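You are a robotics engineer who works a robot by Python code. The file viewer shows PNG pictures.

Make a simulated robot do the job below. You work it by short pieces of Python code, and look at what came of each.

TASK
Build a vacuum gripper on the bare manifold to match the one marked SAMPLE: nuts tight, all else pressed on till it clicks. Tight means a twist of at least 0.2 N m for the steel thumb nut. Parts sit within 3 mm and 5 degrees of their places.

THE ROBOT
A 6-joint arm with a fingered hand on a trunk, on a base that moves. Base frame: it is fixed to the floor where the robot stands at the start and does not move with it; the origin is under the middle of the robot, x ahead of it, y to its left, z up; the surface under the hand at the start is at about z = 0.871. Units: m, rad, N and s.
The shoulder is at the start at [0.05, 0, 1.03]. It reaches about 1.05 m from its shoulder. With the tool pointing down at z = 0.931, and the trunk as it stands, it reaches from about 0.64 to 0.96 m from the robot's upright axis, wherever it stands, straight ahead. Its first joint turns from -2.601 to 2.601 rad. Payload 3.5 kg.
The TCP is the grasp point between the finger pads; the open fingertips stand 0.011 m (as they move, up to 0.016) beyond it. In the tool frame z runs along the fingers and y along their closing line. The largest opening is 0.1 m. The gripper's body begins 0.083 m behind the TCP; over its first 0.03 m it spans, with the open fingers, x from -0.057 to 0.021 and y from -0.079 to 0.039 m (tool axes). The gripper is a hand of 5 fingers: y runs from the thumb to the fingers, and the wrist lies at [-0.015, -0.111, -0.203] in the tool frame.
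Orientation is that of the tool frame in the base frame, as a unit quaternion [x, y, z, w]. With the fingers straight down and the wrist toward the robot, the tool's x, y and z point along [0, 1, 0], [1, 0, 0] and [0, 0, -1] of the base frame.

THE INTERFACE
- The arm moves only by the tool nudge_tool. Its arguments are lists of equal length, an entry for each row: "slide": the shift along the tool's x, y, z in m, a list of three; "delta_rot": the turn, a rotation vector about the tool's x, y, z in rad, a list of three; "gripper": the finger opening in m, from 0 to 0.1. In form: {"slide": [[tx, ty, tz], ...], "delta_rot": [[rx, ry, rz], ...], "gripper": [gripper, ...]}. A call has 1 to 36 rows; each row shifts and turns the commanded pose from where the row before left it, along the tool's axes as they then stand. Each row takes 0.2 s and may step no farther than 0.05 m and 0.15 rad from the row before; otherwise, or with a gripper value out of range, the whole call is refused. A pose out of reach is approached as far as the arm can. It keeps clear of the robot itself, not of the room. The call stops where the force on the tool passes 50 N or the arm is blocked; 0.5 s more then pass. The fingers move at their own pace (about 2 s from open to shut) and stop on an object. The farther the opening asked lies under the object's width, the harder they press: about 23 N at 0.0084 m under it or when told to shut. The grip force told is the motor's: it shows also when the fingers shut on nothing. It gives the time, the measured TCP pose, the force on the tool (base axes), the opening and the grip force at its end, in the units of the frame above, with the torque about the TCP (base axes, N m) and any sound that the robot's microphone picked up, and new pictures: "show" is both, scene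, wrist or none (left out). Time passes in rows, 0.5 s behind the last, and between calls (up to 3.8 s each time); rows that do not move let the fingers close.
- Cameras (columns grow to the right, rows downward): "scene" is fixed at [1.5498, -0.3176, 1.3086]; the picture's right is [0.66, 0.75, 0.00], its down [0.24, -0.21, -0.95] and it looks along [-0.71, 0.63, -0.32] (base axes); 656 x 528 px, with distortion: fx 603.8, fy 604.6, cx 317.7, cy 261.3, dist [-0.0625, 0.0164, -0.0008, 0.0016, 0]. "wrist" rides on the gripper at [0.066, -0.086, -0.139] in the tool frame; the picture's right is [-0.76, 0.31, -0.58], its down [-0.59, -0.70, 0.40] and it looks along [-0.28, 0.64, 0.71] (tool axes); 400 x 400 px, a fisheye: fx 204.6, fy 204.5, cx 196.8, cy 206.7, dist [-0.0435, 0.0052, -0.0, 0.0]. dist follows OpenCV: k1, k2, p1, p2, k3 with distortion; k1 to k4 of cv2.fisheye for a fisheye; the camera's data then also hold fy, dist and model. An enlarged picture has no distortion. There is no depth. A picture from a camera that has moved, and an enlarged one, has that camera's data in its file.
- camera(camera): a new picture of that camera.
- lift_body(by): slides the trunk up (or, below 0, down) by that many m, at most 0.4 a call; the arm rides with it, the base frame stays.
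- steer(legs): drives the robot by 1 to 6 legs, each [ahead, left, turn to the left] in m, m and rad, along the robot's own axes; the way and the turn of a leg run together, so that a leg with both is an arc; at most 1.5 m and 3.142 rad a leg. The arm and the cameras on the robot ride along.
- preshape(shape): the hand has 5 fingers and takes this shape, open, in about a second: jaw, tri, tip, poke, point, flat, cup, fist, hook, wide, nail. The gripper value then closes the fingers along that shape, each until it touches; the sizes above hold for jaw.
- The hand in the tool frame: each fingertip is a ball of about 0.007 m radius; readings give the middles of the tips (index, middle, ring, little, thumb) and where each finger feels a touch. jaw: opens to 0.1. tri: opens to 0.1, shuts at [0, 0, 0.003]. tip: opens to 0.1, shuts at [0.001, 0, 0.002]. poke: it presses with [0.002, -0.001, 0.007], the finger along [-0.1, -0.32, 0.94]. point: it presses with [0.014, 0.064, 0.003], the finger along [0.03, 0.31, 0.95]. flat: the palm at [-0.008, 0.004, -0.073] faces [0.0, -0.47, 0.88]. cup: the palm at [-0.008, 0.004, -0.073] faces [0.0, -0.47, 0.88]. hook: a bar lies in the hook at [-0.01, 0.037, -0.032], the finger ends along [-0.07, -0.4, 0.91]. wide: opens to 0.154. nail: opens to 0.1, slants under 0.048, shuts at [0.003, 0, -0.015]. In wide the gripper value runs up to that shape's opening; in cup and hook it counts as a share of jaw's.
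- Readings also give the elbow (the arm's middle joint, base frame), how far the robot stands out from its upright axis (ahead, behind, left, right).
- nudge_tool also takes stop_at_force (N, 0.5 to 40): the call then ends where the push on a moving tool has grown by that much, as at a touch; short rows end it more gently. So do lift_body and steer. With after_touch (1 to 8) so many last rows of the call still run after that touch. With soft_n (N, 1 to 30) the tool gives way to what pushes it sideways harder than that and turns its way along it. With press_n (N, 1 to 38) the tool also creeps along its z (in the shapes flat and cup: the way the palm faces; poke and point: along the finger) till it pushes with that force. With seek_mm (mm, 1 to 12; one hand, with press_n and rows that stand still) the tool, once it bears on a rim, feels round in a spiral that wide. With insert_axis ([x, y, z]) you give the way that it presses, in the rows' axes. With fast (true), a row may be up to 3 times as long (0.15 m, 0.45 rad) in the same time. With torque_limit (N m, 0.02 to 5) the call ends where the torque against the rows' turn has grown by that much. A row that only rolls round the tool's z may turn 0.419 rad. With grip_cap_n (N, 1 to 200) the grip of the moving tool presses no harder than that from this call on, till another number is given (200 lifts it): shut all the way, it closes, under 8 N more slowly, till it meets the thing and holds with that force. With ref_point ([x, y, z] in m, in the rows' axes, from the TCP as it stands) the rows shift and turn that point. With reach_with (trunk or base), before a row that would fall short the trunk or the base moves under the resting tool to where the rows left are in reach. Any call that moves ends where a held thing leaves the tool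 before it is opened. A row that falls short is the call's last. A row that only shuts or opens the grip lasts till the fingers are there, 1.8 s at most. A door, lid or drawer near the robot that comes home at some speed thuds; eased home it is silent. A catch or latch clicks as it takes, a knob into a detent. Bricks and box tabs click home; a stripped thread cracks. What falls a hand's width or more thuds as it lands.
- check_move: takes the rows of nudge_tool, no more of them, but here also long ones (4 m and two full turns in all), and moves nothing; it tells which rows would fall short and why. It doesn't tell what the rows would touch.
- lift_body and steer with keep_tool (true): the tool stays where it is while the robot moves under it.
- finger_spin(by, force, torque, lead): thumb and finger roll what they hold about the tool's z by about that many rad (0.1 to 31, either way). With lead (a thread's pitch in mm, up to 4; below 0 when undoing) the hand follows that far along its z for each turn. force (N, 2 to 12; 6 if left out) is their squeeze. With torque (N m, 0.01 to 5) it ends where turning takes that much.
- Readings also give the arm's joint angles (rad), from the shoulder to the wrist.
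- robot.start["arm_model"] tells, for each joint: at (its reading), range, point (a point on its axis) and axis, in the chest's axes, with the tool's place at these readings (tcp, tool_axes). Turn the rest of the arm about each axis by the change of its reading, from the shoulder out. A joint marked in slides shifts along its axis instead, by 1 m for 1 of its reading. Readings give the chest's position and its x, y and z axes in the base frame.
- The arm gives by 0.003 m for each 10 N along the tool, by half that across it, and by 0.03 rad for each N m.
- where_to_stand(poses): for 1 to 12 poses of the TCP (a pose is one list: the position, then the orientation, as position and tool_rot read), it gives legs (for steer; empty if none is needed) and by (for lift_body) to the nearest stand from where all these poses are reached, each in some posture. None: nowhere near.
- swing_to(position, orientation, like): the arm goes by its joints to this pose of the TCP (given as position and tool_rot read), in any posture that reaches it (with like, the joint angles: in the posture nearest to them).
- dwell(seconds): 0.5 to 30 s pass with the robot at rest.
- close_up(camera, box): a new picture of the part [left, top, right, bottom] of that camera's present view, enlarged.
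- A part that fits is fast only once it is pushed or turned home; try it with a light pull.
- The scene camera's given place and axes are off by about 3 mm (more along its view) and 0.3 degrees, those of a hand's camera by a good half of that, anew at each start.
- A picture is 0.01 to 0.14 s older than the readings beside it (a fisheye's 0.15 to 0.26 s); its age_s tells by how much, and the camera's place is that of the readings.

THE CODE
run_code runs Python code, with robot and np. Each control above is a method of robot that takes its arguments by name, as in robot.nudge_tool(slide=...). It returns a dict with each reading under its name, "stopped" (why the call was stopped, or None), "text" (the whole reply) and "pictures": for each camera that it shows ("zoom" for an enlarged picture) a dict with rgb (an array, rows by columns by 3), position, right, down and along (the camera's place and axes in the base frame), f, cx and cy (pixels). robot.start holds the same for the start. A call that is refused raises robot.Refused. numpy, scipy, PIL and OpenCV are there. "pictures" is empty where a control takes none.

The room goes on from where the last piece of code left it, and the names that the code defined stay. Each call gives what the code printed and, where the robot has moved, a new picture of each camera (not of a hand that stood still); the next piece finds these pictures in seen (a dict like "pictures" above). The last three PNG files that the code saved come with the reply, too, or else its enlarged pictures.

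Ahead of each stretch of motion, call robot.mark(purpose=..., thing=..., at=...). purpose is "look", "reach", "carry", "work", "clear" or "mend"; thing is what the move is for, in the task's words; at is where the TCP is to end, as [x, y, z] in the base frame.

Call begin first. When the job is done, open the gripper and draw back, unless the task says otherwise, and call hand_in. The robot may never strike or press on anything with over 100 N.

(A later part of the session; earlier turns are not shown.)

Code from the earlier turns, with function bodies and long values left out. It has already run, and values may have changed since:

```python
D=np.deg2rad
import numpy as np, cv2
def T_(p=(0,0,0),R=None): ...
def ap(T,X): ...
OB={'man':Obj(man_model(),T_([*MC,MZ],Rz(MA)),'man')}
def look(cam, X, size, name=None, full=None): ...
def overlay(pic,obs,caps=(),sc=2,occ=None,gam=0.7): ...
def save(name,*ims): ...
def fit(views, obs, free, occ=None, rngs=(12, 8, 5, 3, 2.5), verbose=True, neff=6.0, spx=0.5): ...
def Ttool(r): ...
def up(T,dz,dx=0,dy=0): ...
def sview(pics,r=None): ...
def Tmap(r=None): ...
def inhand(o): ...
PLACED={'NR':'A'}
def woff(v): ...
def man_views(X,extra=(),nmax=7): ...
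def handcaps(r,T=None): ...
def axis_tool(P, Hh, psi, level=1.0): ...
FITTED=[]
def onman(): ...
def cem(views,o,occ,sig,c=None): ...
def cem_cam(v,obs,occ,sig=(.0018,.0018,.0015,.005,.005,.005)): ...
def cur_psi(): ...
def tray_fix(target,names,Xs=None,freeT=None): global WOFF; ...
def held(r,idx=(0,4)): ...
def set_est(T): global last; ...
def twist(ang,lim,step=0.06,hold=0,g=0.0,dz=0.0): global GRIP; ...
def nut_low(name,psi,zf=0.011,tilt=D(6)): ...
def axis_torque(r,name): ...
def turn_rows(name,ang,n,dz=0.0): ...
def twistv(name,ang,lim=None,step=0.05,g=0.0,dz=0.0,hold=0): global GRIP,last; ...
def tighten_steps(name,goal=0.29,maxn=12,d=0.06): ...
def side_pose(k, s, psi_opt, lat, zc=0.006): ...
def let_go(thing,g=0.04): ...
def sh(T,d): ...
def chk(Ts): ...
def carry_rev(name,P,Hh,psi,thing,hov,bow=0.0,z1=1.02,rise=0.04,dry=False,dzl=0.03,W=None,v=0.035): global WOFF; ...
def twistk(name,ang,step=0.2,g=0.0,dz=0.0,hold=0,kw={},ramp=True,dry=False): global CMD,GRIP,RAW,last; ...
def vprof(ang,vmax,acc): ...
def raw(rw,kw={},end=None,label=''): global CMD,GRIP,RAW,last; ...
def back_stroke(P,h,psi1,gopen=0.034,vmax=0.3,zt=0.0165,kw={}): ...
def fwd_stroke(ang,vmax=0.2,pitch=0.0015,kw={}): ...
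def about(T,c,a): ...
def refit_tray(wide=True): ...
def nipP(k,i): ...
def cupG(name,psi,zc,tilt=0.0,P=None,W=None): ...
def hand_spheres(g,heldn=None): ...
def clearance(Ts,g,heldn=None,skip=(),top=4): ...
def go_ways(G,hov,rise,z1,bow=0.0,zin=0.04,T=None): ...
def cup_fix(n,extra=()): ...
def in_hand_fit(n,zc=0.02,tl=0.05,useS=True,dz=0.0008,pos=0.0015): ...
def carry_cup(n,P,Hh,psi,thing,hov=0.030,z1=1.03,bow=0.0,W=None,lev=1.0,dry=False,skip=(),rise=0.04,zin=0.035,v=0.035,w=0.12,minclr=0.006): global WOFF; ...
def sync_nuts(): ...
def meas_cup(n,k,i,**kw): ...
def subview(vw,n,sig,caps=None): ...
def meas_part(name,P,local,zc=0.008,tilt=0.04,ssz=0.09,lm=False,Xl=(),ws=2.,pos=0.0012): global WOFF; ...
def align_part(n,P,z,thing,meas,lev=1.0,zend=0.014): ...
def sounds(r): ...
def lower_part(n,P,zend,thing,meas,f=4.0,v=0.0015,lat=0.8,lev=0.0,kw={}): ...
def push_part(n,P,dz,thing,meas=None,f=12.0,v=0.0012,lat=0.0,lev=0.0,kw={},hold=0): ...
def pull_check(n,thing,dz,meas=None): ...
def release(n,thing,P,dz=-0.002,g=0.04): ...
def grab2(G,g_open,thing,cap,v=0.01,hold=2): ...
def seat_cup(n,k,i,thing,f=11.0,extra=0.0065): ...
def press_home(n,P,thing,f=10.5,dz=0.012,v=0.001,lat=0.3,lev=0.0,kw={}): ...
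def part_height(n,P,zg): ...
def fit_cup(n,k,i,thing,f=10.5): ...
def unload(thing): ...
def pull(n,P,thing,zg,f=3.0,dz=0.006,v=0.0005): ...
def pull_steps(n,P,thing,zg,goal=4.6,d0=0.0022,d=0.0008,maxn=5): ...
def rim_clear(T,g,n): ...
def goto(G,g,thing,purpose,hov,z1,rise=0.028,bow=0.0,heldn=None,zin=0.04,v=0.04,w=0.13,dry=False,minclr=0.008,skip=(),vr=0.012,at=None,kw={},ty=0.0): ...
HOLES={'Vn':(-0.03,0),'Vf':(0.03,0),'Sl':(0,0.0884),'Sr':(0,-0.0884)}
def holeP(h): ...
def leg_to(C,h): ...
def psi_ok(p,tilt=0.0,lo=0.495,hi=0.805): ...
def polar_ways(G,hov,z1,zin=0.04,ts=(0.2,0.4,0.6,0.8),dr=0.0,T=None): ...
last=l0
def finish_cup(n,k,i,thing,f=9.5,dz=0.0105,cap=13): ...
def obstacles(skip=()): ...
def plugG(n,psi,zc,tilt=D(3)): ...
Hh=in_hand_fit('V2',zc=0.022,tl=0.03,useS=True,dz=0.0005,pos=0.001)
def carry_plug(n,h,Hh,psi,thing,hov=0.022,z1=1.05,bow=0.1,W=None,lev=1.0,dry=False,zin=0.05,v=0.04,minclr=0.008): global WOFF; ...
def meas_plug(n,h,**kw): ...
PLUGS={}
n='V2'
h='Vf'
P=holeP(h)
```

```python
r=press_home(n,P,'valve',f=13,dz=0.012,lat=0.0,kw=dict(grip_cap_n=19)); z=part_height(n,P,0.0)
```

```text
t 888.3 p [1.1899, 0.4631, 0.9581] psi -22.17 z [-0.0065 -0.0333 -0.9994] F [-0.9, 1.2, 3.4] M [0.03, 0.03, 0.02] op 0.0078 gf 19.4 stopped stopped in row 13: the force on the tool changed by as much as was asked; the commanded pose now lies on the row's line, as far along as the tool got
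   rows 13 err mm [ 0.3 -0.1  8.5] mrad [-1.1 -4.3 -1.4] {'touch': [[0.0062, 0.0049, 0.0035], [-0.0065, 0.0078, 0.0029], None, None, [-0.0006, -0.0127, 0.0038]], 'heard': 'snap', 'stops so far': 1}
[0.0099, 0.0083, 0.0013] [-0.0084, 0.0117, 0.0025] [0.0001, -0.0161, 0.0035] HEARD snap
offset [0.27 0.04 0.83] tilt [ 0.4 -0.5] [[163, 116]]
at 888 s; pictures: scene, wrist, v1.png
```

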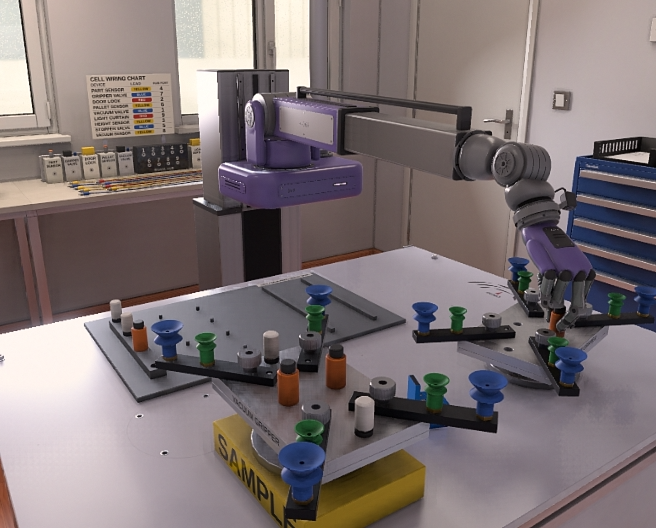

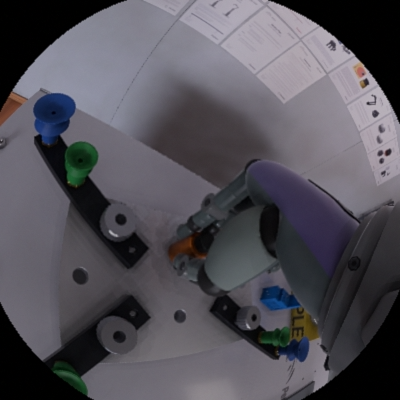

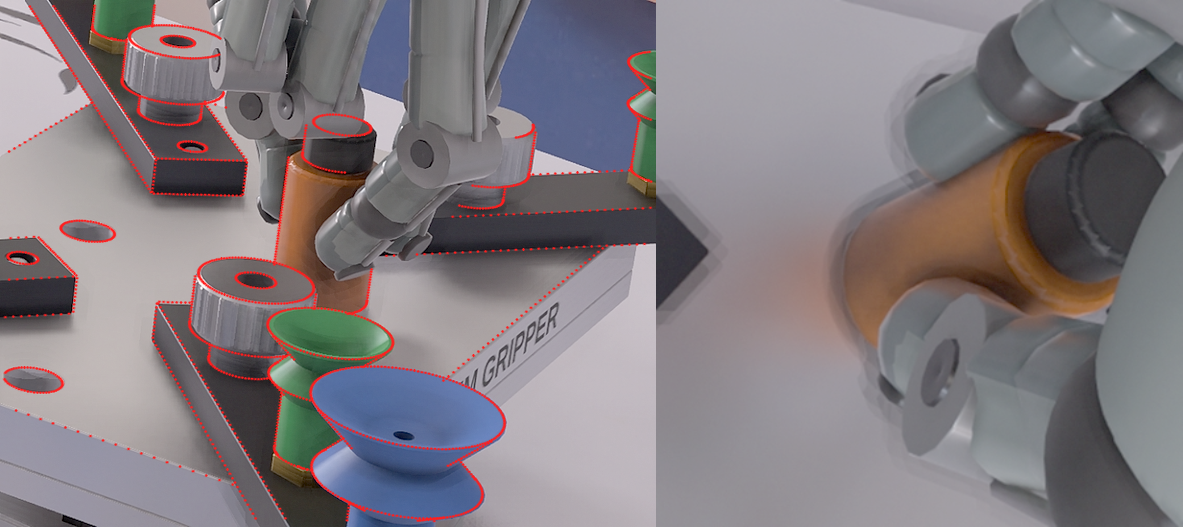

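```python
print(last['clock'],last['ft_force'],n,h)
ok=pull_steps(n,P,'valve',0.0004,goal=2.3,d0=0.0010+0.0004*max(0,last['ft_force'][2]),d=0.0005,maxn=5); print(ok)
```

```text
888.3 [-0.9, 1.2, 3.4] V2 Vf
t 889.2 p [1.1901, 0.463, 0.9585] psi -22.01 z [-0.0098 -0.0355 -0.9993] F [-2.5, 2.0, -1.0] M [-0.01, -0.01, 0.0] op 0.0078 gf 18.6 stopped None
   rows 4 err mm [ 0.2 -0.1 -2. ] mrad [-3.   0.4  1.8] {'mean force': [-2.17, 0.95, -0.97], 'touch': [[0.0059, 0.004, 0.0022], [-0.0069, 0.0082, 0.0038], None, None, [-0.0006, -0.0129, 0.003]], 'stops so far': 1}
t 889.9 p [1.19, 0.463, 0.9585] psi -22.01 z [-0.0098 -0.0355 -0.9993] F [-1.8, 1.4, -0.7] M [-0.03, 0.0, -0.01] op 0.0078 gf 19.1 stopped None
   rows 3 err mm [ 0.1 -0.1 -2.5] mrad [-3.   0.4  1.8] {'mean force': [-2.03, 1.48, -1.72], 'touch': [[0.0061, 0.0051, 0.0026], [-0.0061, 0.0081, 0.0031], None, None, [-0.0004, -0.0124, 0.0027]], 'stops so far': 1}
t 890.8 p [1.1899, 0.4621, 0.9577] psi -22.17 z [-0.0104 -0.0311 -0.9995] F [-0.7, 1.4, -1.2] M [0.02, 0.02, 0.05] op 0.0085 gf 19.0 stopped None
   rows 3 err mm [ 0.  -1.  -3.8] mrad [ 1.5  0.9 -1. ] {'mean force': [-1.62, 1.25, -1.85], 'touch': [[0.0056, 0.0066, 0.002], [-0.0057, 0.0079, 0.0029], None, None, [-0.001, -0.0126, 0.0038]], 'stops so far': 1}
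t 891.4 p [1.1898, 0.4623, 0.9579] psi -22.01 z [-0.0098 -0.0355 -0.9993] F [1.0, -0.1, -4.7] M [-0.01, 0.0, 0.01] op 0.0087 gf 19.3 stopped None
   rows 3 err mm [-0.1 -0.8 -4.1] mrad [-3.   0.4  1.8] {'mean force': [1.03, 0.36, -4.2], 'touch': [[0.0049, 0.0057, 0.0021], [-0.0062, 0.008, 0.0026], None, None, [-0.0003, -0.0127, 0.0025]], 'stops so far': 1}
offset [0.18 0.27 0.79] tilt [ 0.4 -0.7] [[168, 121]]
pull ok -4.2 z 0.79 None
True
at 891 s; pictures: scene, wrist, v1.png
```

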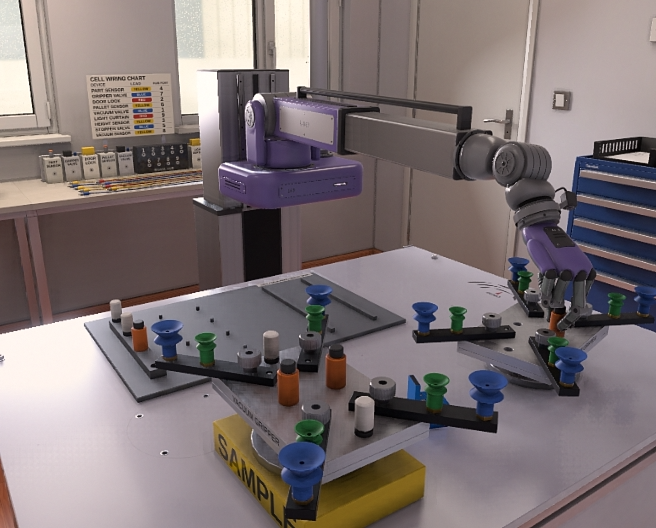

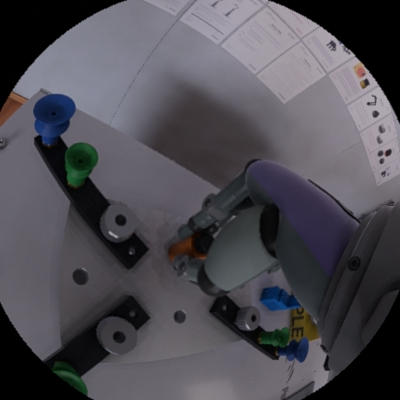

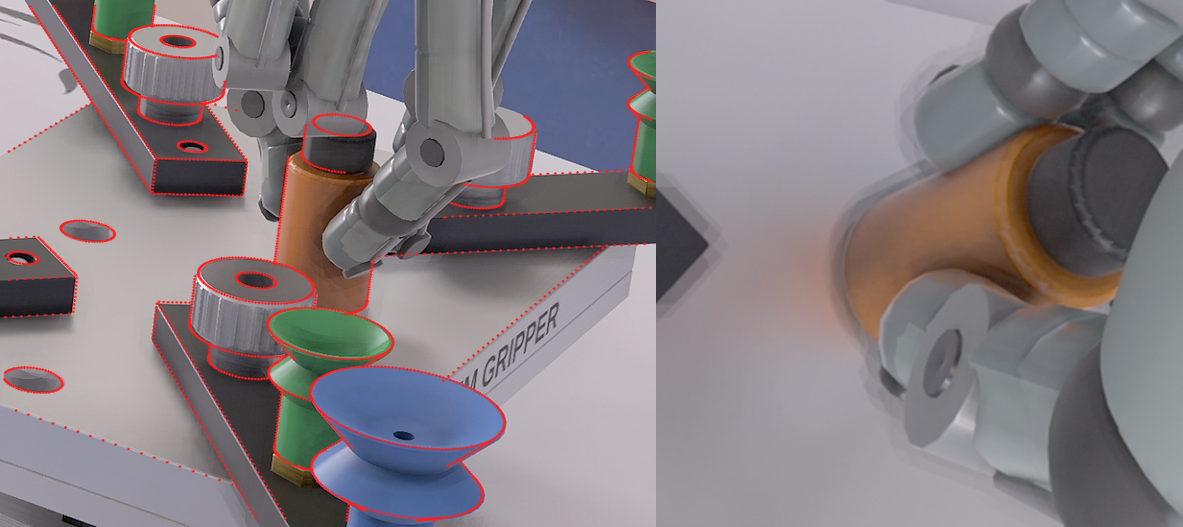

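```python
WOFF=np.array([0.0037,0.0021,-0.003]); OB[n].T=T_(P+[0,0,0.0005]); Tq=up(Ttool(last),-0.003); print(rim_clear(Tq,0.036,n),clearance([Tq],0.036,skip=(n,),top=3))
release(n,'valve',P+[0,0,0.0005],dz=-0.003,g=0.036); PLUGS[n]=h; print(last.get('heard'))
z=part_height(n,P,0.0005); OB[n].T=T_(P+[0,0,0.0005])
WTP=np.array([0.0008,0.0,-0.0021]); WOFF=WTP.copy(); G=plugG('V1',D(-45),0.025)
r=goto(G,0.04,'valve','reach',0.035,1.04,rise=0.046,bow=0.10,v=0.045,ty=-0.0015)
v=tray_fix('V1',['V1','S2','S1'],Xs=[ap(OB[k].T,[0,0,0.022]) for k in ('V1','S2','S1')])
e=ap(inhand(OB['V1']),[0,0,0.025+0.035]); print(np.round(e*1000,1))
if np.hypot(*e[:2])<0.004 and np.linalg.norm(WOFF-WTP)<0.003:
    G=plugG('V1',D(-45),0.025); cl=clearance([up(G,0.015),G],0.038,top=3); print(cl)
    r=grab2(G,0.038,'valve',13,hold=3); print(held(r,(0,1,4)),r['fingertips'])
    Hh=in_hand_fit('V1',zc=0.022,tl=0.03,useS=True,dz=0.0005,pos=0.001)
```

```text
[11.8 10.7  4.3] [('plate', np.float64(12.3), 0), ('N2', np.float64(19.8), 0), ('FL', np.float64(21.2), 0)]
t 893.3 p [1.1899, 0.4626, 0.9565] psi -22.01 z [-0.0076 -0.0317 -0.9995] F [0.5, 0.6, -0.9] M [-0.01, 0.02, 0.01] op 0.0343 gf 0.1 stopped None
   rows 2 err mm [ 0.  -0.5 -2.5] mrad [ 0.9 -1.8  1.8] {'stops so far': 1}
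None
offset [ 0.4   0.07 -1.76] tilt [-0.5  0.6] [[161, 95]]
rows 24 L 0.603..0.793 q6max 1.02 every row is in reach [('V1', 11.8, 16), ('V2', 23.9, 0), ('S2', 33.4, 16), ('N2', 47.2, 0)]
t 898.9 p [0.7515, 0.0303, 0.9553] psi -44.92 z [ 0.0306 -0.0371 -0.9988] F [0.2, 0.2, 0.4] M [-0.03, 0.01, 0.01] op 0.0372 gf 0.1 stopped None
   rows 24 err mm [ 1.1  0.7 -0.6] mrad [-0.2  6.5  1.1] {'mean force': [0.23, 0.2, 0.0], 'stops so far': 1}
cam [ 0.1  1.6  0.5 -8.7 -6.8 -3.3] {'V1': '225/233', 'S2': '187/242', 'S1': '173/245'} WOFF [ 0.5 -1.7 -2.7] target in hand [ 0.5 -4.8 62. ]
[ 0.5 -1.7  2.1]
[('V1', np.float64(5.9), 0), ('S2', np.float64(21.2), 1), ('S1', np.float64(79.8), 1)]
t 902.2 p [0.7511, 0.0301, 0.921] psi -44.82 z [ 0.034  -0.04   -0.9986] F [0.0, -0.2, -0.3] M [-0.03, -0.01, 0.0] op 0.0118 gf 9.2 stopped None
   rows 10 err mm [ 0.4 -1.2 -0.5] mrad [-3.1  3.2  3. ] {'mean force': [0.34, -0.09, 0.09], 'touch': [[0.0052, 0.007, 0.0026], [-0.007, 0.0093, 0.0037], None, None, [-0.001, -0.0119, 0.0031]], 'stops so far': 1}
True [[0.0081, 0.0111, 0.0032], [-0.0082, 0.0126, 0.0045], [-0.0232, -0.0194, -0.0492], [-0.0295, -0.0179, -0.0587], [0.0, -0.0173, 0.0027]]
cem [ -2.3  -0.7   0.6  57.  -25.8  -0. ] {'W': '136/172', 'S': '73/89'} in hand [-0.4 -4.1 27.2] [-2.9  4.3] world tilt [-1.  -2.9] z 0.8914
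at 902 s; pictures: scene, wrist, v1.png
```

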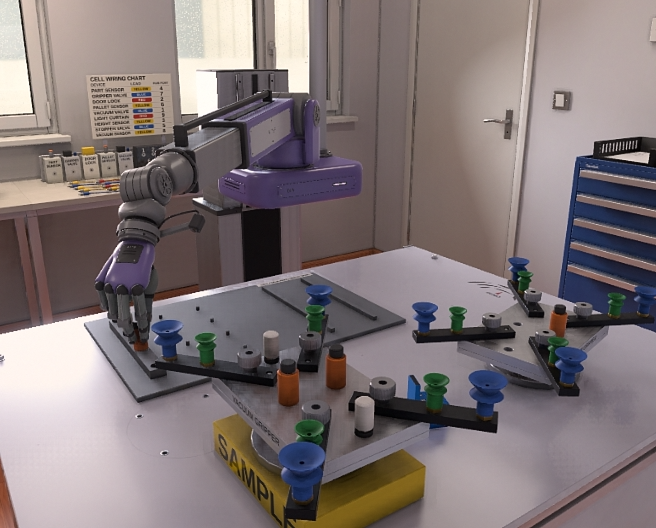

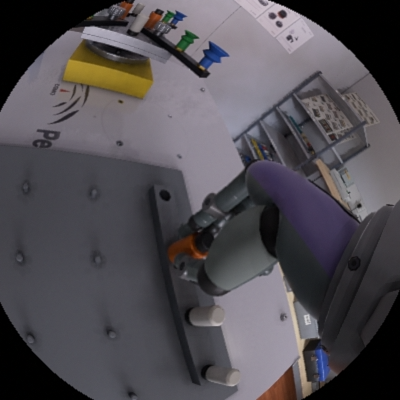

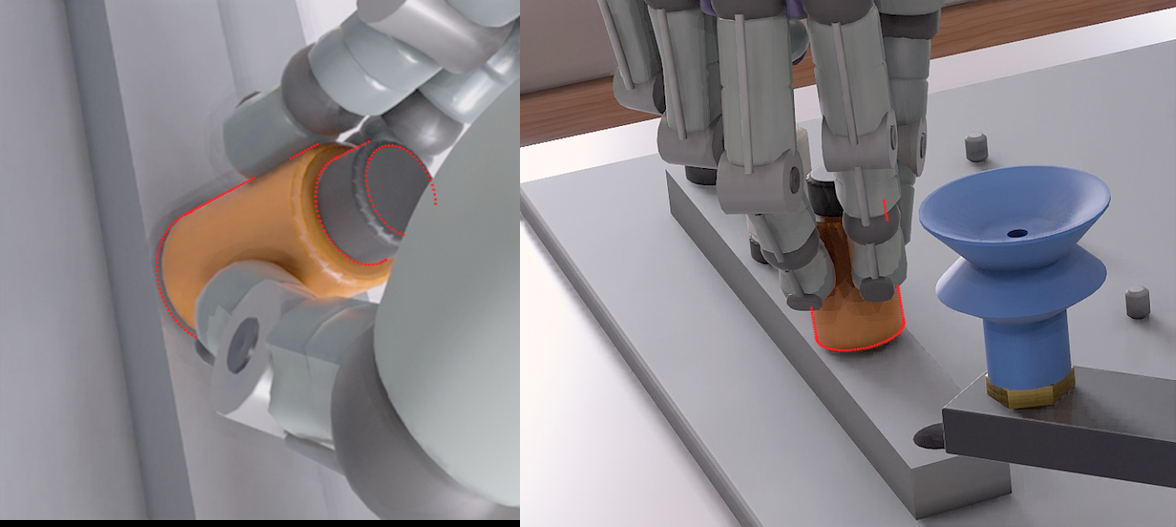

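```python
z=part_height('V2',holeP('Vf'),0.0005); OB['V2'].T=T_(holeP('Vf')+[0,0,0.0005])
n='V1'; h='Vn'; P=holeP(h); WMA=np.array([0.0034,0.0026,-0.003])
for ps in (-40,-55):
    Ts=carry_plug(n,h,Hh,D(ps),'valve',bow=0.07,lev=0.7,dry=True)
    W0=WOFF.copy(); WOFF=WMA.copy(); print([c for c in clearance(Ts,0.03,n,skip=(n,),top=12) if c[0][0] in 'sBGV'])
    Tq=axis_tool(P+[0,0,-0.002],Hh,D(ps),0.7); l0=dict(last); set_est(Tq); print(ps,clearance([Tq],0.036,skip=(n,),top=4)); last=l0; WOFF=W0
```

```text
offset [0.25 0.42 0.68] tilt [ 0.3 -0.8] [[228, 219]]
rows 26 L 0.600..0.738 q6max 1.06 every row is in reach [('plate', 6.9, 17), ('V2', 17.8, 17), ('NR', 23.6, 17), ('NL', 30.4, 17)]
(np.float64(0.738281297330028), np.float64(0.9643142828424147))
[('V2', np.float64(17.8), 22), ('G3', np.float64(61.4), 18), ('B4', np.float64(64.1), 17)]
-40 [('NR', np.float64(8.2), 0), ('plate', np.float64(10.2), 0), ('V2', np.float64(11.2), 0), ('NL', np.float64(18.9), 0)]
rows 26 L 0.601..0.756 q6max 1.16 every row is in reach [('plate', 6.9, 17), ('NR', 22.9, 17), ('V2', 23.3, 17), ('N3', 25.9, 17)]
(np.float64(0.7560162966574381), np.float64(1.1079071293311251))
[('V2', np.float64(23.3), 22), ('G3', np.float64(61.3), 18), ('G1', np.float64(63.6), 22)]
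-55 [('NR', np.float64(4.3), 0), ('plate', np.float64(10.2), 0), ('NL', np.float64(13.4), 0), ('N4', np.float64(13.7), 0)]
at 902 s; pictures: scene, wrist, v1.png
```

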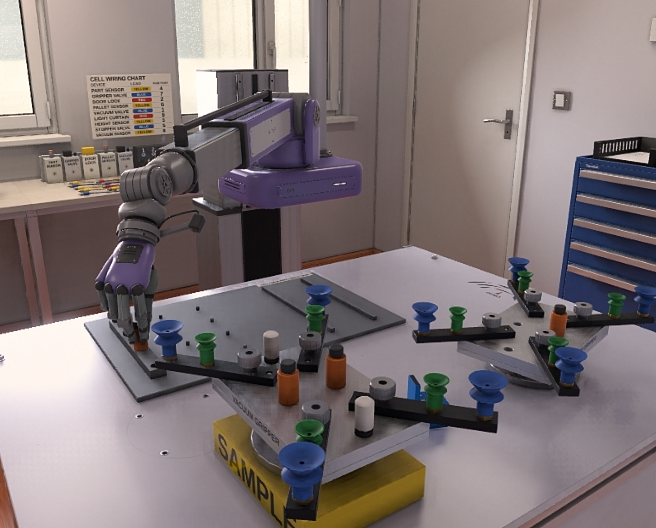

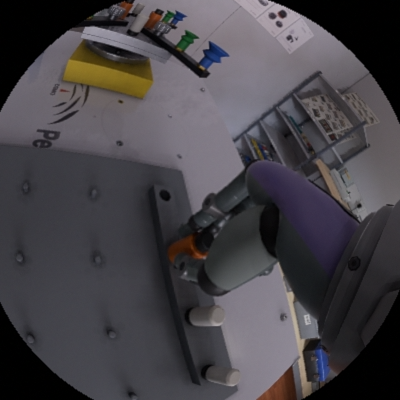

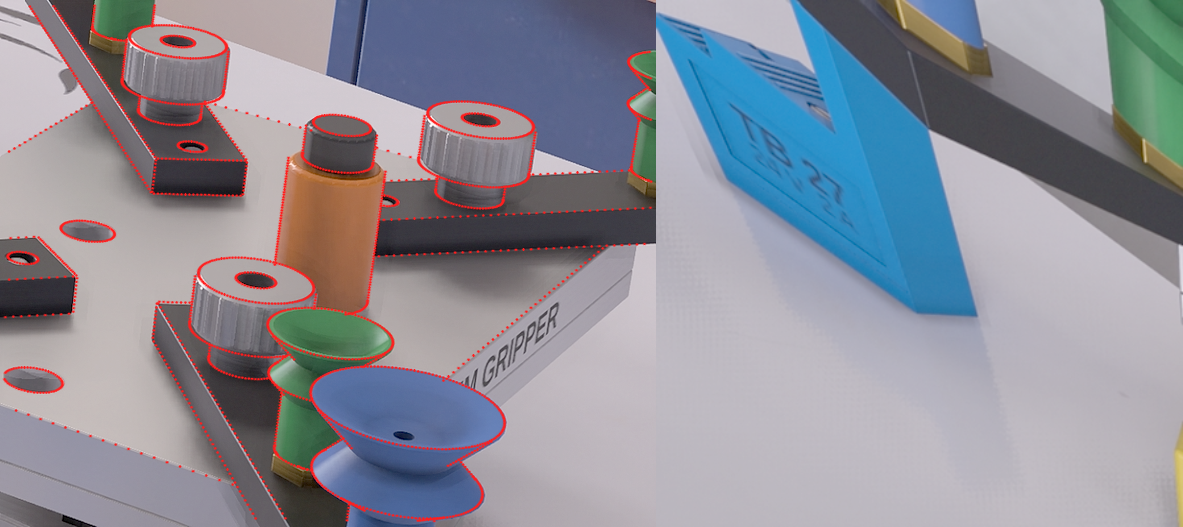

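```python
print(n,h,P,WMA)
print({k:last[k] for k in last if k not in('pictures','text')})
print(PLUGS)
r_=robot.camera(camera='wrist')
from PIL import Image
Image.fromarray(r_['pictures']['wrist']['rgb']).resize((800,800)).save('w.png')
```

```text
V1 Vn [1.1305 0.4597 0.93  ] [ 0.0034  0.0026 -0.003 ]
{'stopped': None, 'clock': 902.2, 'position': [0.7508160164062408, 0.030964658909270325, 0.9213853387034378], 'tool_rot': [0.9234142878960874, 0.38291092713999497, 0.009513045472993205, 0.024388045267711458], 'ft_force': [0.0, -0.2, -0.3], 'mean force': [0.34, -0.09, 0.09], 'moment': [-0.03, -0.01, 0.0], 'opening': 0.0118, 'grasp_force': 9.2, 'shape': 'tri', 'fingertips': [[0.0081, 0.0111, 0.0032], [-0.0082, 0.0126, 0.0045], [-0.0232, -0.0194, -0.0492], [-0.0295, -0.0179, -0.0587], [0.0, -0.0173, 0.0027]], 'touch': [[0.0052, 0.007, 0.0026], [-0.007, 0.0093, 0.0037], None, None, [-0.001, -0.0119, 0.0031]], 'joint angles': [0.869, 1.475, 0.0, 0.18, 0.202, -0.798, -0.319], 'elbow': [0.6024, 0.1907, 1.1253], "joints allow a turn about the tool's z of": [2.269, -1.571], 'trunk travel left (down, up)': [-0.676, 0.034], 'robot x, y, heading': [0.2577, 0.6711, -0.147], 'stands out': [0.62, 0.346, 0.317, 0.624], 'chest position': [0.2564, 0.671, 1.1801], 'chest axes': [[0.9898, -0.1426, -0.0005], [0.1426, 0.9898, 0.0006], [0.0004, -0.0006, 1.0]], 'stops so far': 1}
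{'V2': 'Vf'}
at 902 s; pictures: w.png
```

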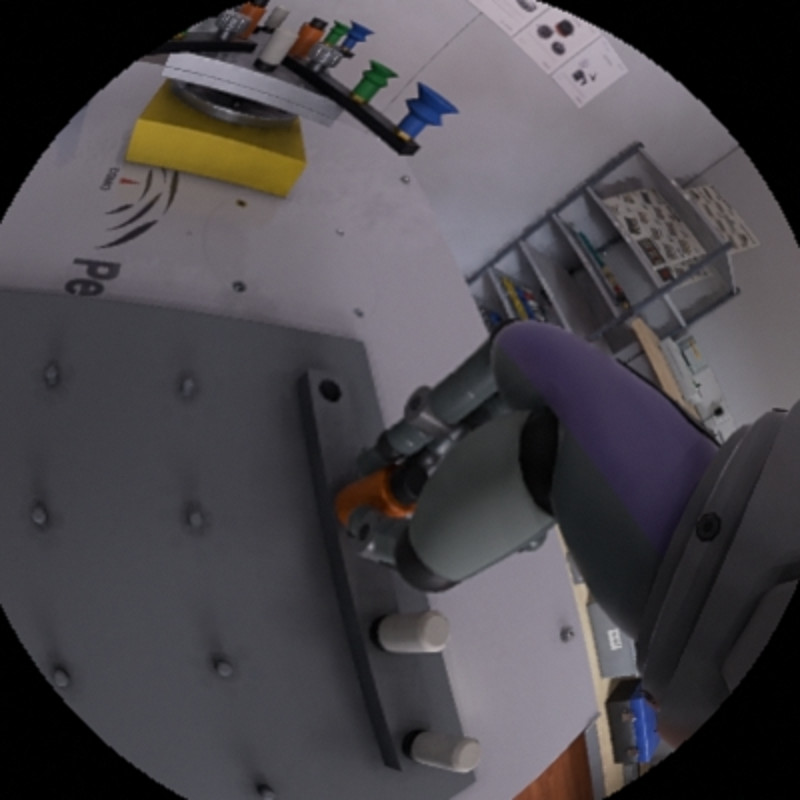

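```python
carry_plug(n,h,Hh,D(-40),'valve',bow=0.07,lev=0.7,hov=0.024,minclr=0.007)
print(last['stopped'],last['position'],last['ft_force'],last['opening'],last['grasp_force'])
print(meas_plug(n,h))
```

```text
rows 26 L 0.600..0.738 q6max 1.06 every row is in reach [('plate', 8.9, 17), ('V2', 18.1, 17), ('NR', 24.0, 17), ('NL', 30.7, 17)]
t 908.3 p [1.1302, 0.4552, 0.9847] psi -39.90 z [ 0.0155 -0.0567 -0.9983] F [0.3, -0.1, -0.7] M [-0.01, -0.02, -0.01] op 0.0118 gf 8.8 stopped None
   rows 26 err mm [ 0.1 -1.2  0.4] mrad [4.  2.7 0.9] {'mean force': [0.24, 0.06, -0.25], 'touch': [[0.0051, 0.0061, 0.0041], [-0.0082, 0.009, 0.0031], None, None, [-0.0019, -0.0129, 0.0034]], 'stops so far': 1}
None [1.1301360008234331, 0.45581408430334774, 0.9844940199561572] [0.3, -0.1, -0.7] 0.0118 8.8
cem [-1.1 -1.7 -0.5  2.3 15.2  0. ] inl {'W': '94/121', 'S': '149/168'} lm 1714/2565 loc 197/213 Wg [ 3.3  2.7 -2.3] WOFF [ 3.4  2.7 -2. ]
offset mm [-1.36 -2.32 24.74] tilt deg [ 0.99 -1.9 ] in hand [-2.7 -4.  27.7] [-2.8  4.9]
(<View object at 0x7f5134205fd0>, <View object at 0x7f5134205ac0>)
at 908 s; pictures: scene, wrist, v1.png
```

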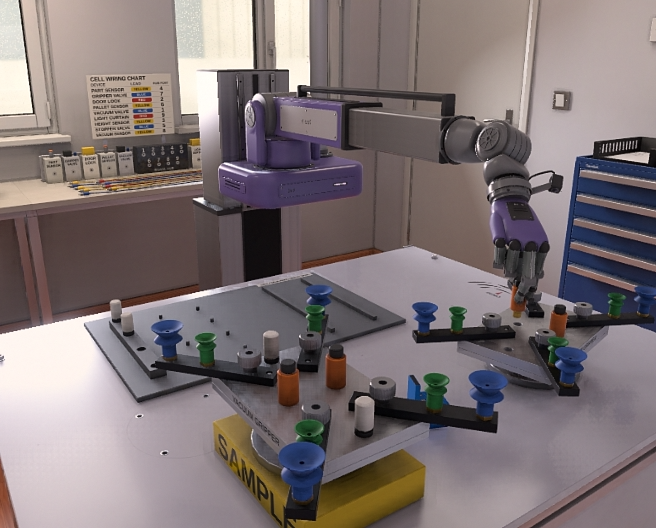

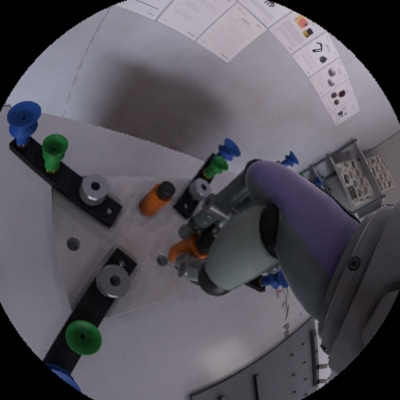

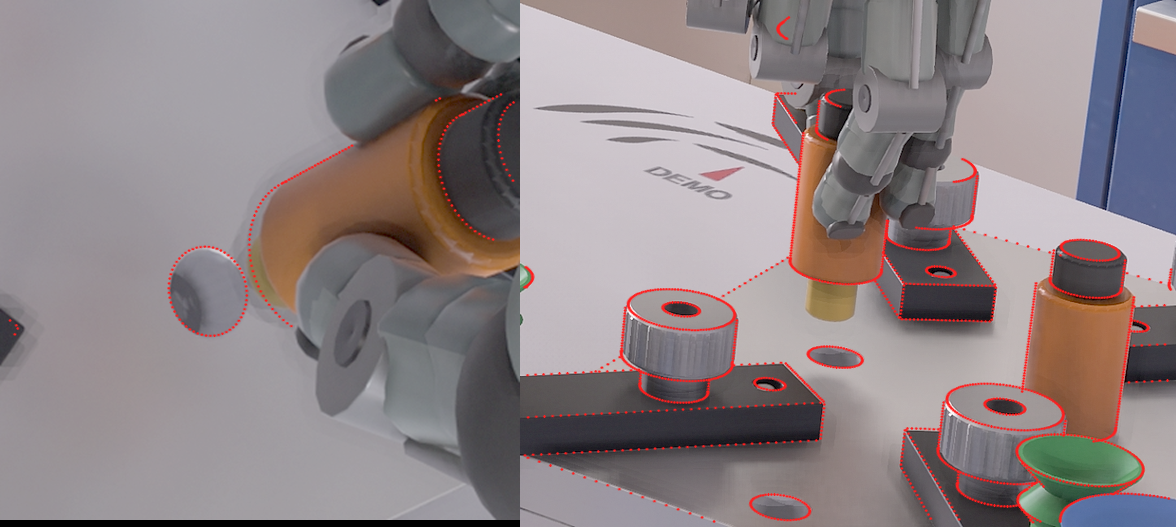

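```python
_=meas_plug(n,h)
```

```text
cem [ 0.   0.2 -0.1 -4.8  5.5 -0. ] inl {'W': '93/126', 'S': '151/168'} lm 1726/2570 loc 196/213 Wg [ 3.3  2.7 -2.3] WOFF [ 3.4  2.7 -2. ]
offset mm [-1.27 -2.47 24.76] tilt deg [ 0.85 -1.61] in hand [-2.7 -3.9 27.7] [-2.7  4.6]
at 908 s; pictures: v1.png
```

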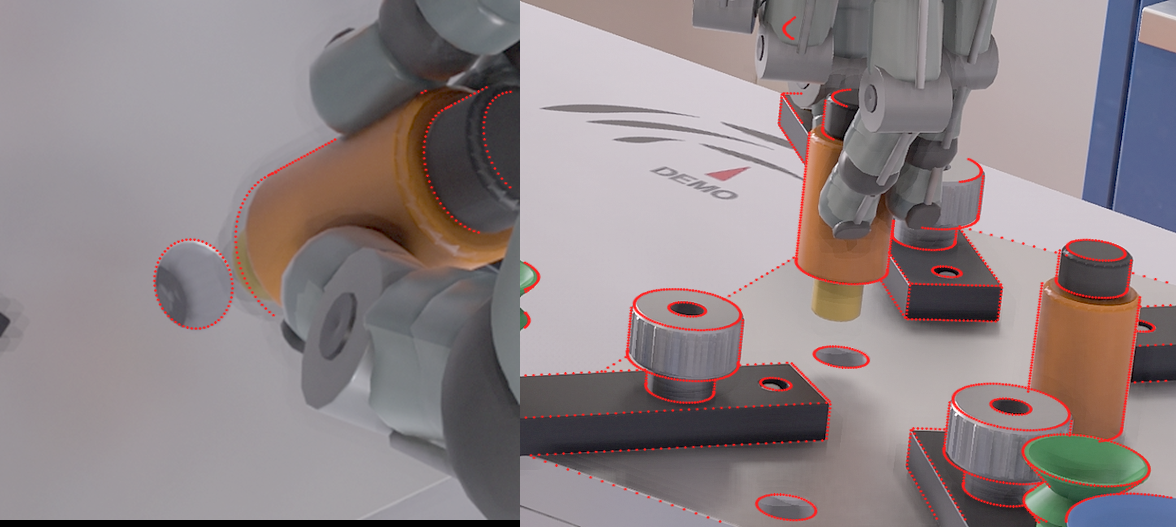

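```python
_=align_part(n,P,0.0135,'valve',lambda:meas_plug(n,h),lev=0.9,zend=0.0)
```

```text
t 909.6 p [1.1304, 0.4583, 0.9726] psi -39.90 z [ 0.0299 -0.0831 -0.9961] F [0.3, -0.8, 0.3] M [0.03, -0.04, 0.02] op 0.0119 gf 8.7 stopped None
   rows 6 err mm [-0.6 -0.7 -0.6] mrad [ 1.9  0.8 -0.1] {'mean force': [-0.19, 0.09, 0.11], 'touch': [[0.0051, 0.0055, 0.003], [-0.0077, 0.0095, 0.0043], None, None, [-0.0024, -0.0115, 0.0031]], 'stops so far': 1}
[0.0084, 0.0089, 0.0033] [-0.0087, 0.0135, 0.0038] [0.0003, -0.0169, 0.0029]
cem [-0.1  0.7 -0.2 12.5  7.3 -0. ] inl {'W': '99/130', 'S': '149/167'} lm 1599/2424 loc 143/157 Wg [ 3.8  2.1 -2.8] WOFF [ 4.   2.1 -2.4]
offset mm [ 0.56  0.11 12.92] tilt deg [-0.05 -0.88] in hand [-2.  -4.3 27.7] [-3.3  5. ]
at 910 s; pictures: scene, wrist, v1.png
```

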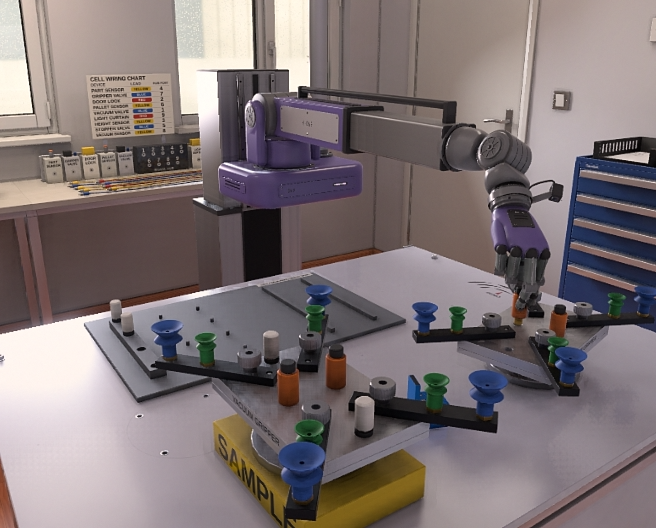

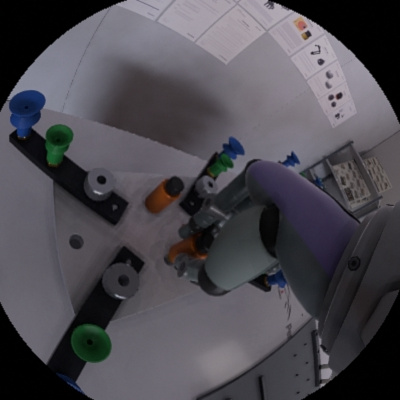

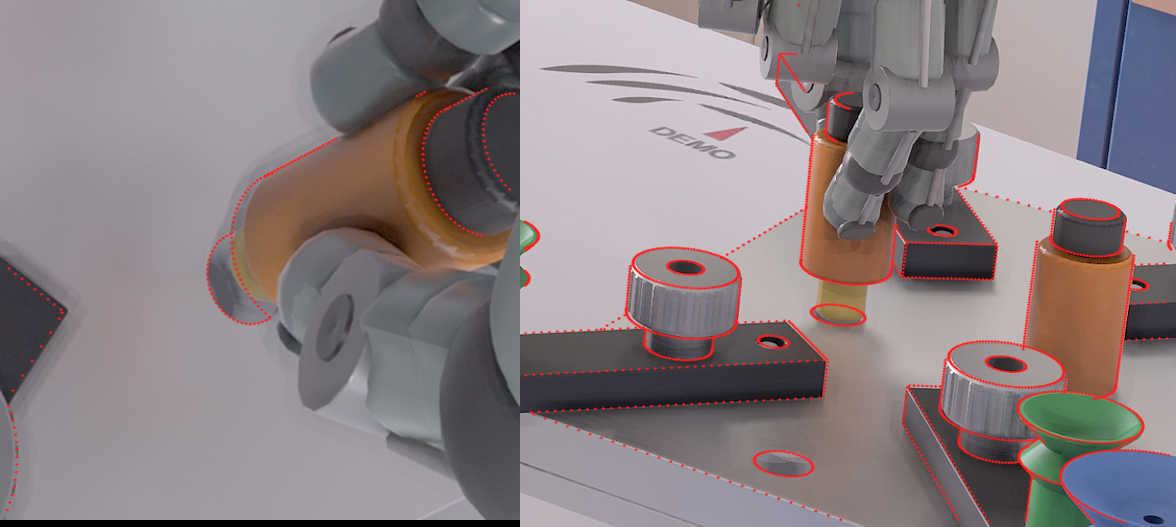

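```python
_=lower_part(n,P,0.0025,'valve',lambda:meas_plug(n,h,pos=0.0015),f=5.0,v=0.0015,lat=1.0,lev=0.3)
```

```text
t 911.5 p [1.131, 0.458, 0.9711] psi -39.80 z [ 0.0326 -0.084  -0.9959] F [0.1, 0.6, 2.4] M [0.01, 0.03, -0.01] op 0.0134 gf 12.2 stopped stopped in row 7: the force on the tool changed by as much as was asked; the commanded pose now lies on the row's line, as far along as the tool got
   rows 9 err mm [ 0.7 -0.8  8.4] mrad [ 5.  -2.2  1.9] {'touch': [[0.0047, 0.006, 0.0024], [-0.007, 0.009, 0.0031], None, None, [-0.0015, -0.0119, 0.0025]], 'stops so far': 1}
[0.0084, 0.0089, 0.0033] [-0.0072, 0.0136, 0.004] [-0.001, -0.0171, 0.0025]
cem [ -0.2   0.5   0.3 -17.9  26.8   0. ] inl {'W': '107/132', 'S': '150/172'} lm 1650/2425 loc 142/155 Wg [ 3.3  2.7 -2.5] WOFF [ 3.4  2.7 -2.1]
offset mm [-0.29 -0.35 11.58] tilt deg [0.94 0.47] in hand [-2.5 -4.5 27.3] [-1.7  5. ]
at 911 s; pictures: scene, wrist, v1.png
```

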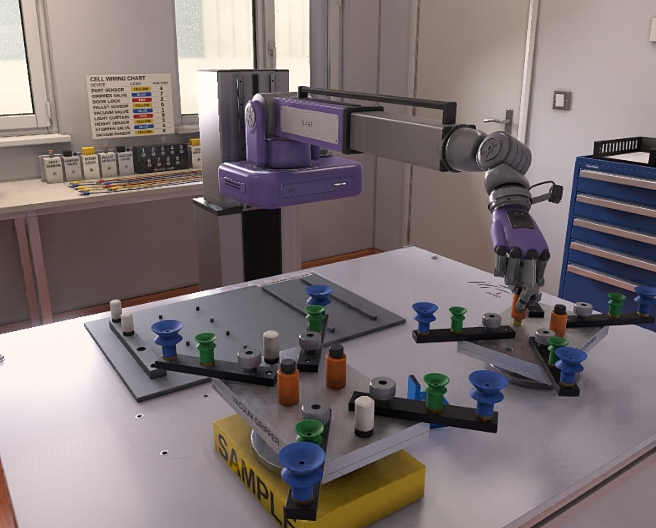

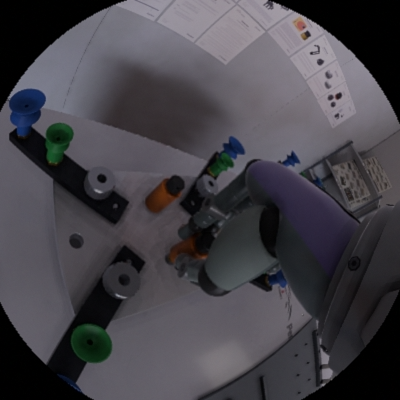

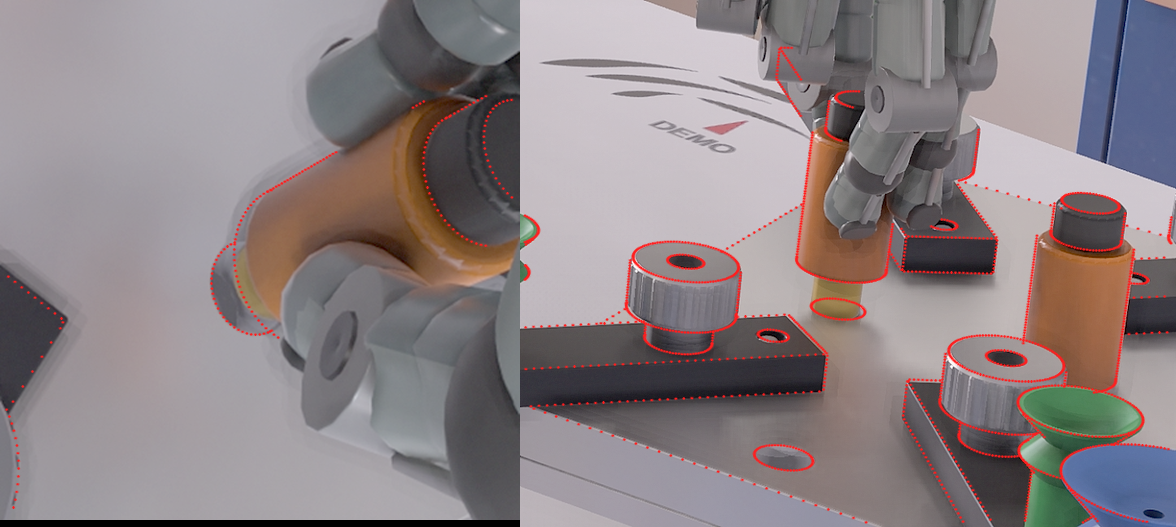

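```python
a=robot.close_up(camera='scene',box=[500,300,540,340])['pictures']['zoom']
b=robot.close_up(camera='wrist',box=[155,235,200,280])['pictures']['zoom']
print(a['rgb'].shape,b['rgb'].shape)
def proj_(pic,X):
    X=np.atleast_2d(X)-np.array(pic['position'])
    z=X@np.array(pic['along'])
    return np.c_[pic['cx']+pic['f']*(X@np.array(pic['right']))/z,pic['cy']+pic['f']*(X@np.array(pic['down']))/z]
ia=Image.fromarray(a['rgb']).resize((700,700),Image.LANCZOS); ib=Image.fromarray(b['rgb']).resize((700,700),Image.LANCZOS)
import numpy as np
o=np.hstack([np.array(ia),np.clip(np.array(ib)*1.5,0,255).astype(np.uint8)])
Image.fromarray(o).save('z.png')
print({k:v for k,v in a.items() if k!='rgb'})
print({k:v for k,v in b.items() if k!='rgb'})
```

```text
(527, 656, 3) (400, 400, 3)
{'position': array([ 1.5498, -0.3176,  1.3086]), 'right': array([0.6642, 0.7476, 0.    ]), 'down': array([ 0.2367, -0.2103, -0.9486]), 'along': array([-0.7091,  0.63  , -0.3166]), 'f': 7876.7, 'cx': -2327.9, 'cy': -507.4, 'age_s': 0.08}
{'position': array([1.1021, 0.575 , 1.1006]), 'right': array([-0.271 , -0.7254,  0.6327]), 'down': array([-0.9039, -0.0344, -0.4265]), 'along': array([ 0.3311, -0.6875, -0.6462]), 'f': 1492.2, 'cx': 350.4, 'cy': -190.3, 'age_s': 0.219}
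at 911 s; pictures: z.png
```

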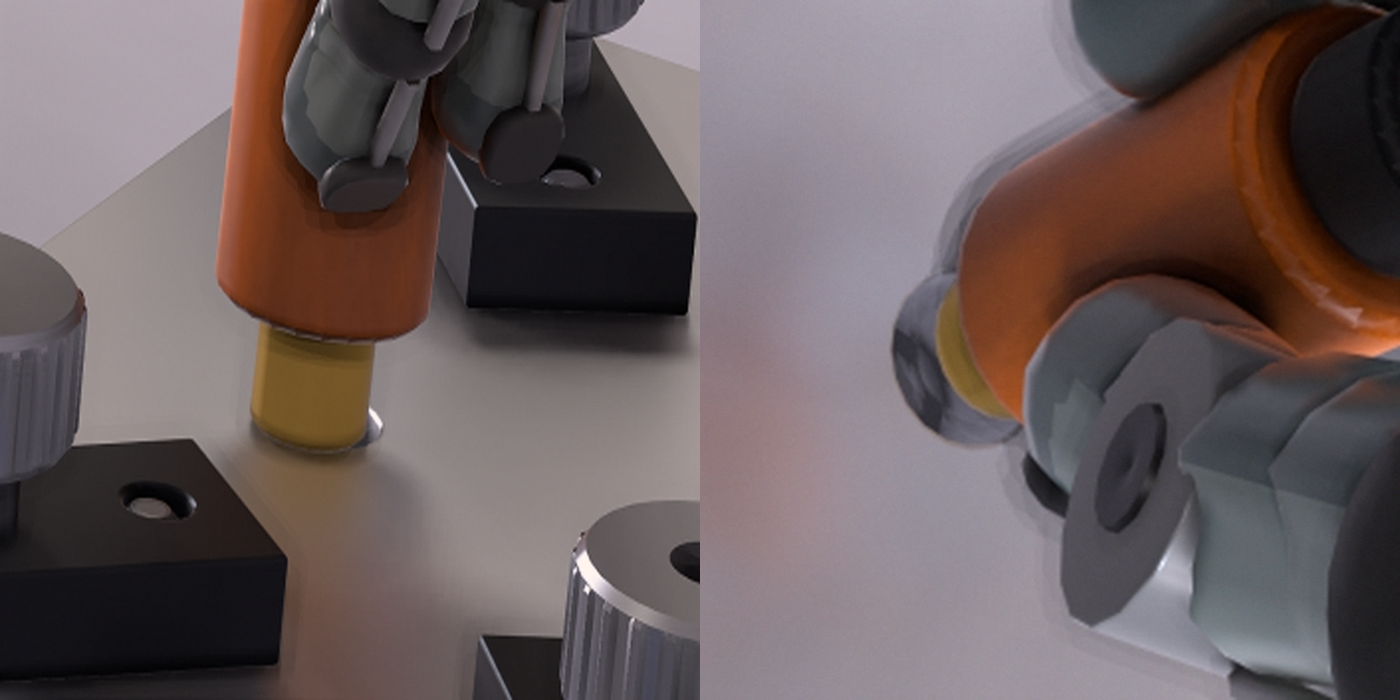

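```python
def backp(pic,uv,z):
    uv=np.atleast_2d(uv).astype(float)
    d=np.array(pic['along'])+((uv[:,0]-pic['cx'])/pic['f'])[:,None]*np.array(pic['right'])+((uv[:,1]-pic['cy'])/pic['f'])[:,None]*np.array(pic['down'])
    t=(z-pic['position'][2])/d[:,2]
    return np.array(pic['position'])+d*t[:,None]
from scipy.optimize import least_squares
def circ_(X,r=None):
    X=X[:,:2]*1000
    c=X.mean(0)
    A=np.c_[2*X,np.ones(len(X))]; s=np.linalg.lstsq(A,(X**2).sum(1),rcond=None)[0]; c=s[:2]; r0=np.sqrt(s[2]+c@c)
    if r is None: return c,r0,np.std(np.linalg.norm(X-c,axis=1))
    s=least_squares(lambda c:np.linalg.norm(X-c,axis=1)-r,c); return s.x,r,np.sqrt(np.mean(s.fun**2))
k=400/700
hole=np.array([(945,273),(905,305),(893,345),(905,400),(945,440),(985,448),(1020,435)])-[700,0]
stem=np.array([(955,285),(940,305),(936,335),(945,375),(975,408),(1005,418)])-[700,0]
Xh=backp(b,(hole+.5)*k-.5,0.93-0.0); Xs_=backp(b,(stem+.5)*k-.5,0.931)
print(circ_(Xh),circ_(Xs_),circ_(Xs_,5.85))
a2=robot.close_up(camera='scene',box=[508,315,528,331])['pictures']['zoom']
Image.fromarray(a2['rgb']).resize((1312,1054),Image.LANCZOS).save('z.png')
print({k:v for k,v in a2.items() if k!='rgb'})
import inspect
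```

```text
(array([1127.8793,  453.2124]), np.float64(6.91260900161032), np.float64(0.07190797856456231)) (array([1128.5432,  451.0313]), np.float64(5.736674422525715), np.float64(0.046007612447907874)) (array([1128.5663,  450.8836]), 5.85, np.float64(0.06043238323977338))
{'position': array([ 1.5498, -0.3176,  1.3086]), 'right': array([0.6642, 0.7476, 0.    ]), 'down': array([ 0.2367, -0.2103, -0.9486]), 'along': array([-0.7091,  0.63  , -0.3166]), 'f': 9087.0, 'cx': -2704.5, 'cy': -670.9, 'age_s': 0.08}
at 911 s; pictures: z.png
```

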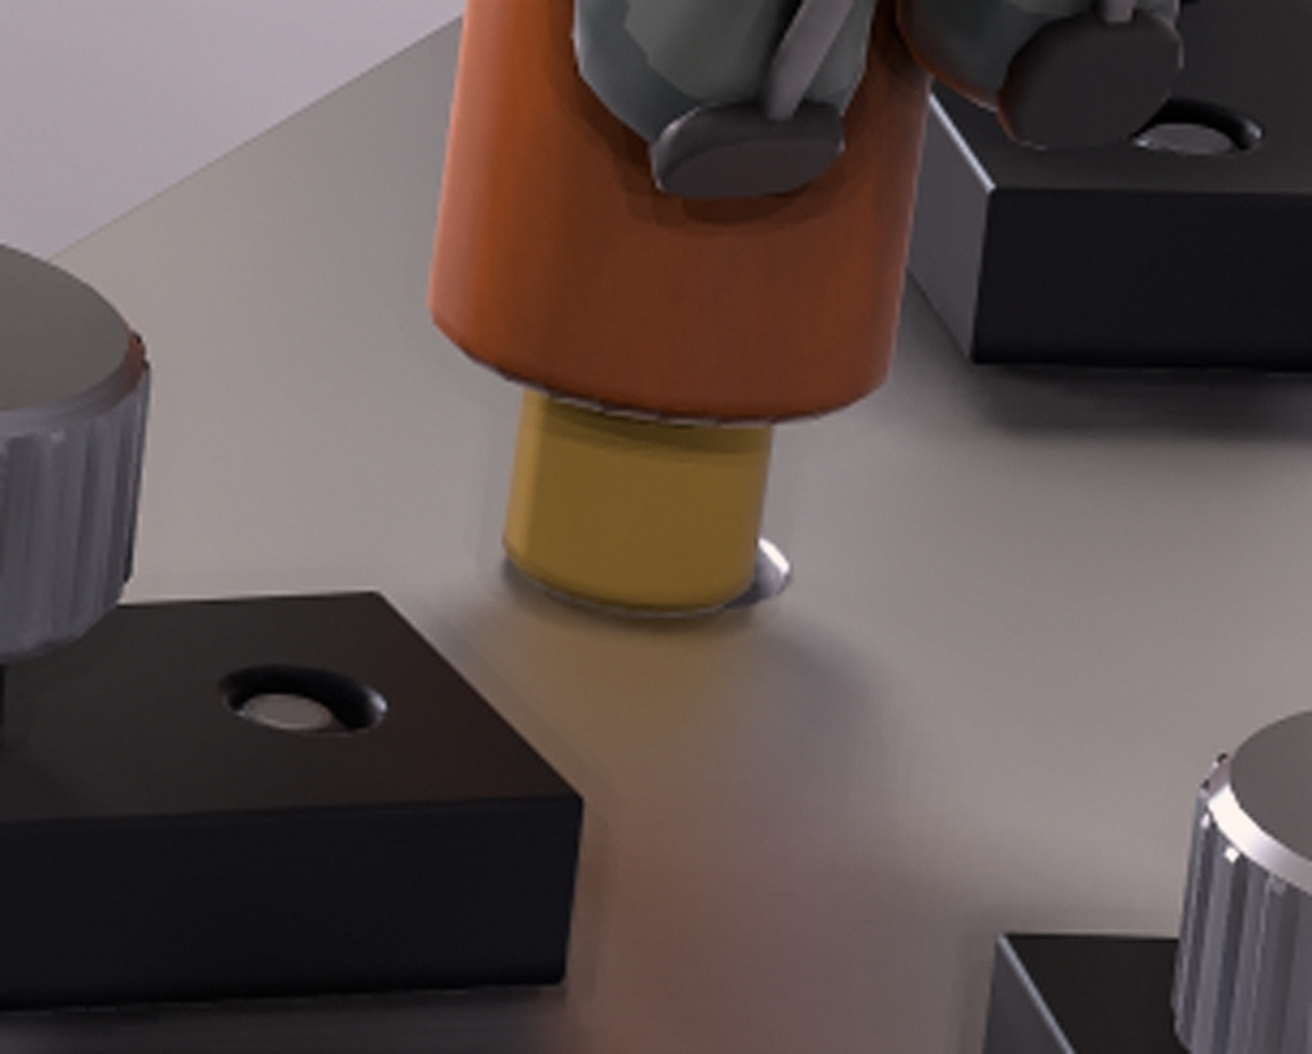

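```python
Image.fromarray(a2['rgb']).resize((328,263)).save('z.png')
```

```text
at 911 s; pictures: z.png
```

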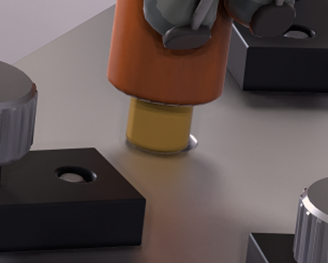

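```python
o=OB[n]; Tsave=o.T.copy()
X=ap(o.T,[0,0,0.004]); vw,Sf=man_views(X,extra=[P],nmax=6); vs=sview([look('scene',X,0.09,full=Sf)]); fixed=[q for q in onman() if q is not o]; occ=fixed+[o]
cem_cam(vw,fixed,occ); fit([vw],fixed,{},occ=occ,rngs=(5,3,2.5),verbose=False)
v1=subview(vw,2,[1e-3,1e-3,7e-4,1e-3,1e-3,1e-3]); fit([v1],[OB['man']],{},occ=occ,rngs=(9,6,4,2.5),verbose=False); print(woff(v1))
caps=handcaps(last,Tmap()); v2=subview(v1,1,[1e-4,1e-4,2e-4,3e-4,3e-4,3e-4],caps); vs.wt=2.; vs.caps=caps
B=P+[0.0006,-0.0022,0.0003]
o.T=T_(B+[0,0,0.011])
c=cem([v2,vs],o,occ,[2e-4,2e-4,4e-4,0.05,0.05,0],c=B)
print(c,'offset',np.round((o.T[:3,3]-P)*1000,2),'tilt',np.round(np.rad2deg(o.T[:2,2]),2),'stem',np.round((ap(o.T,[0,0,-0.011])-P)*1000,2))
save('v1',overlay(v2.pics[0],occ,caps,sc=1.3,gam=.5),overlay(vs.pics[0],occ,caps,sc=1,gam=.6))
```

```text
[ 0.0036  0.0024 -0.0027]
[ -0.2  -1.1   0.6 -60.4  -0.2   0. ] offset [ 0.38 -2.62 11.84] tilt [-0.01  3.46] stem [ 0.38 -3.28  0.86]
at 911 s; pictures: v1.png
```

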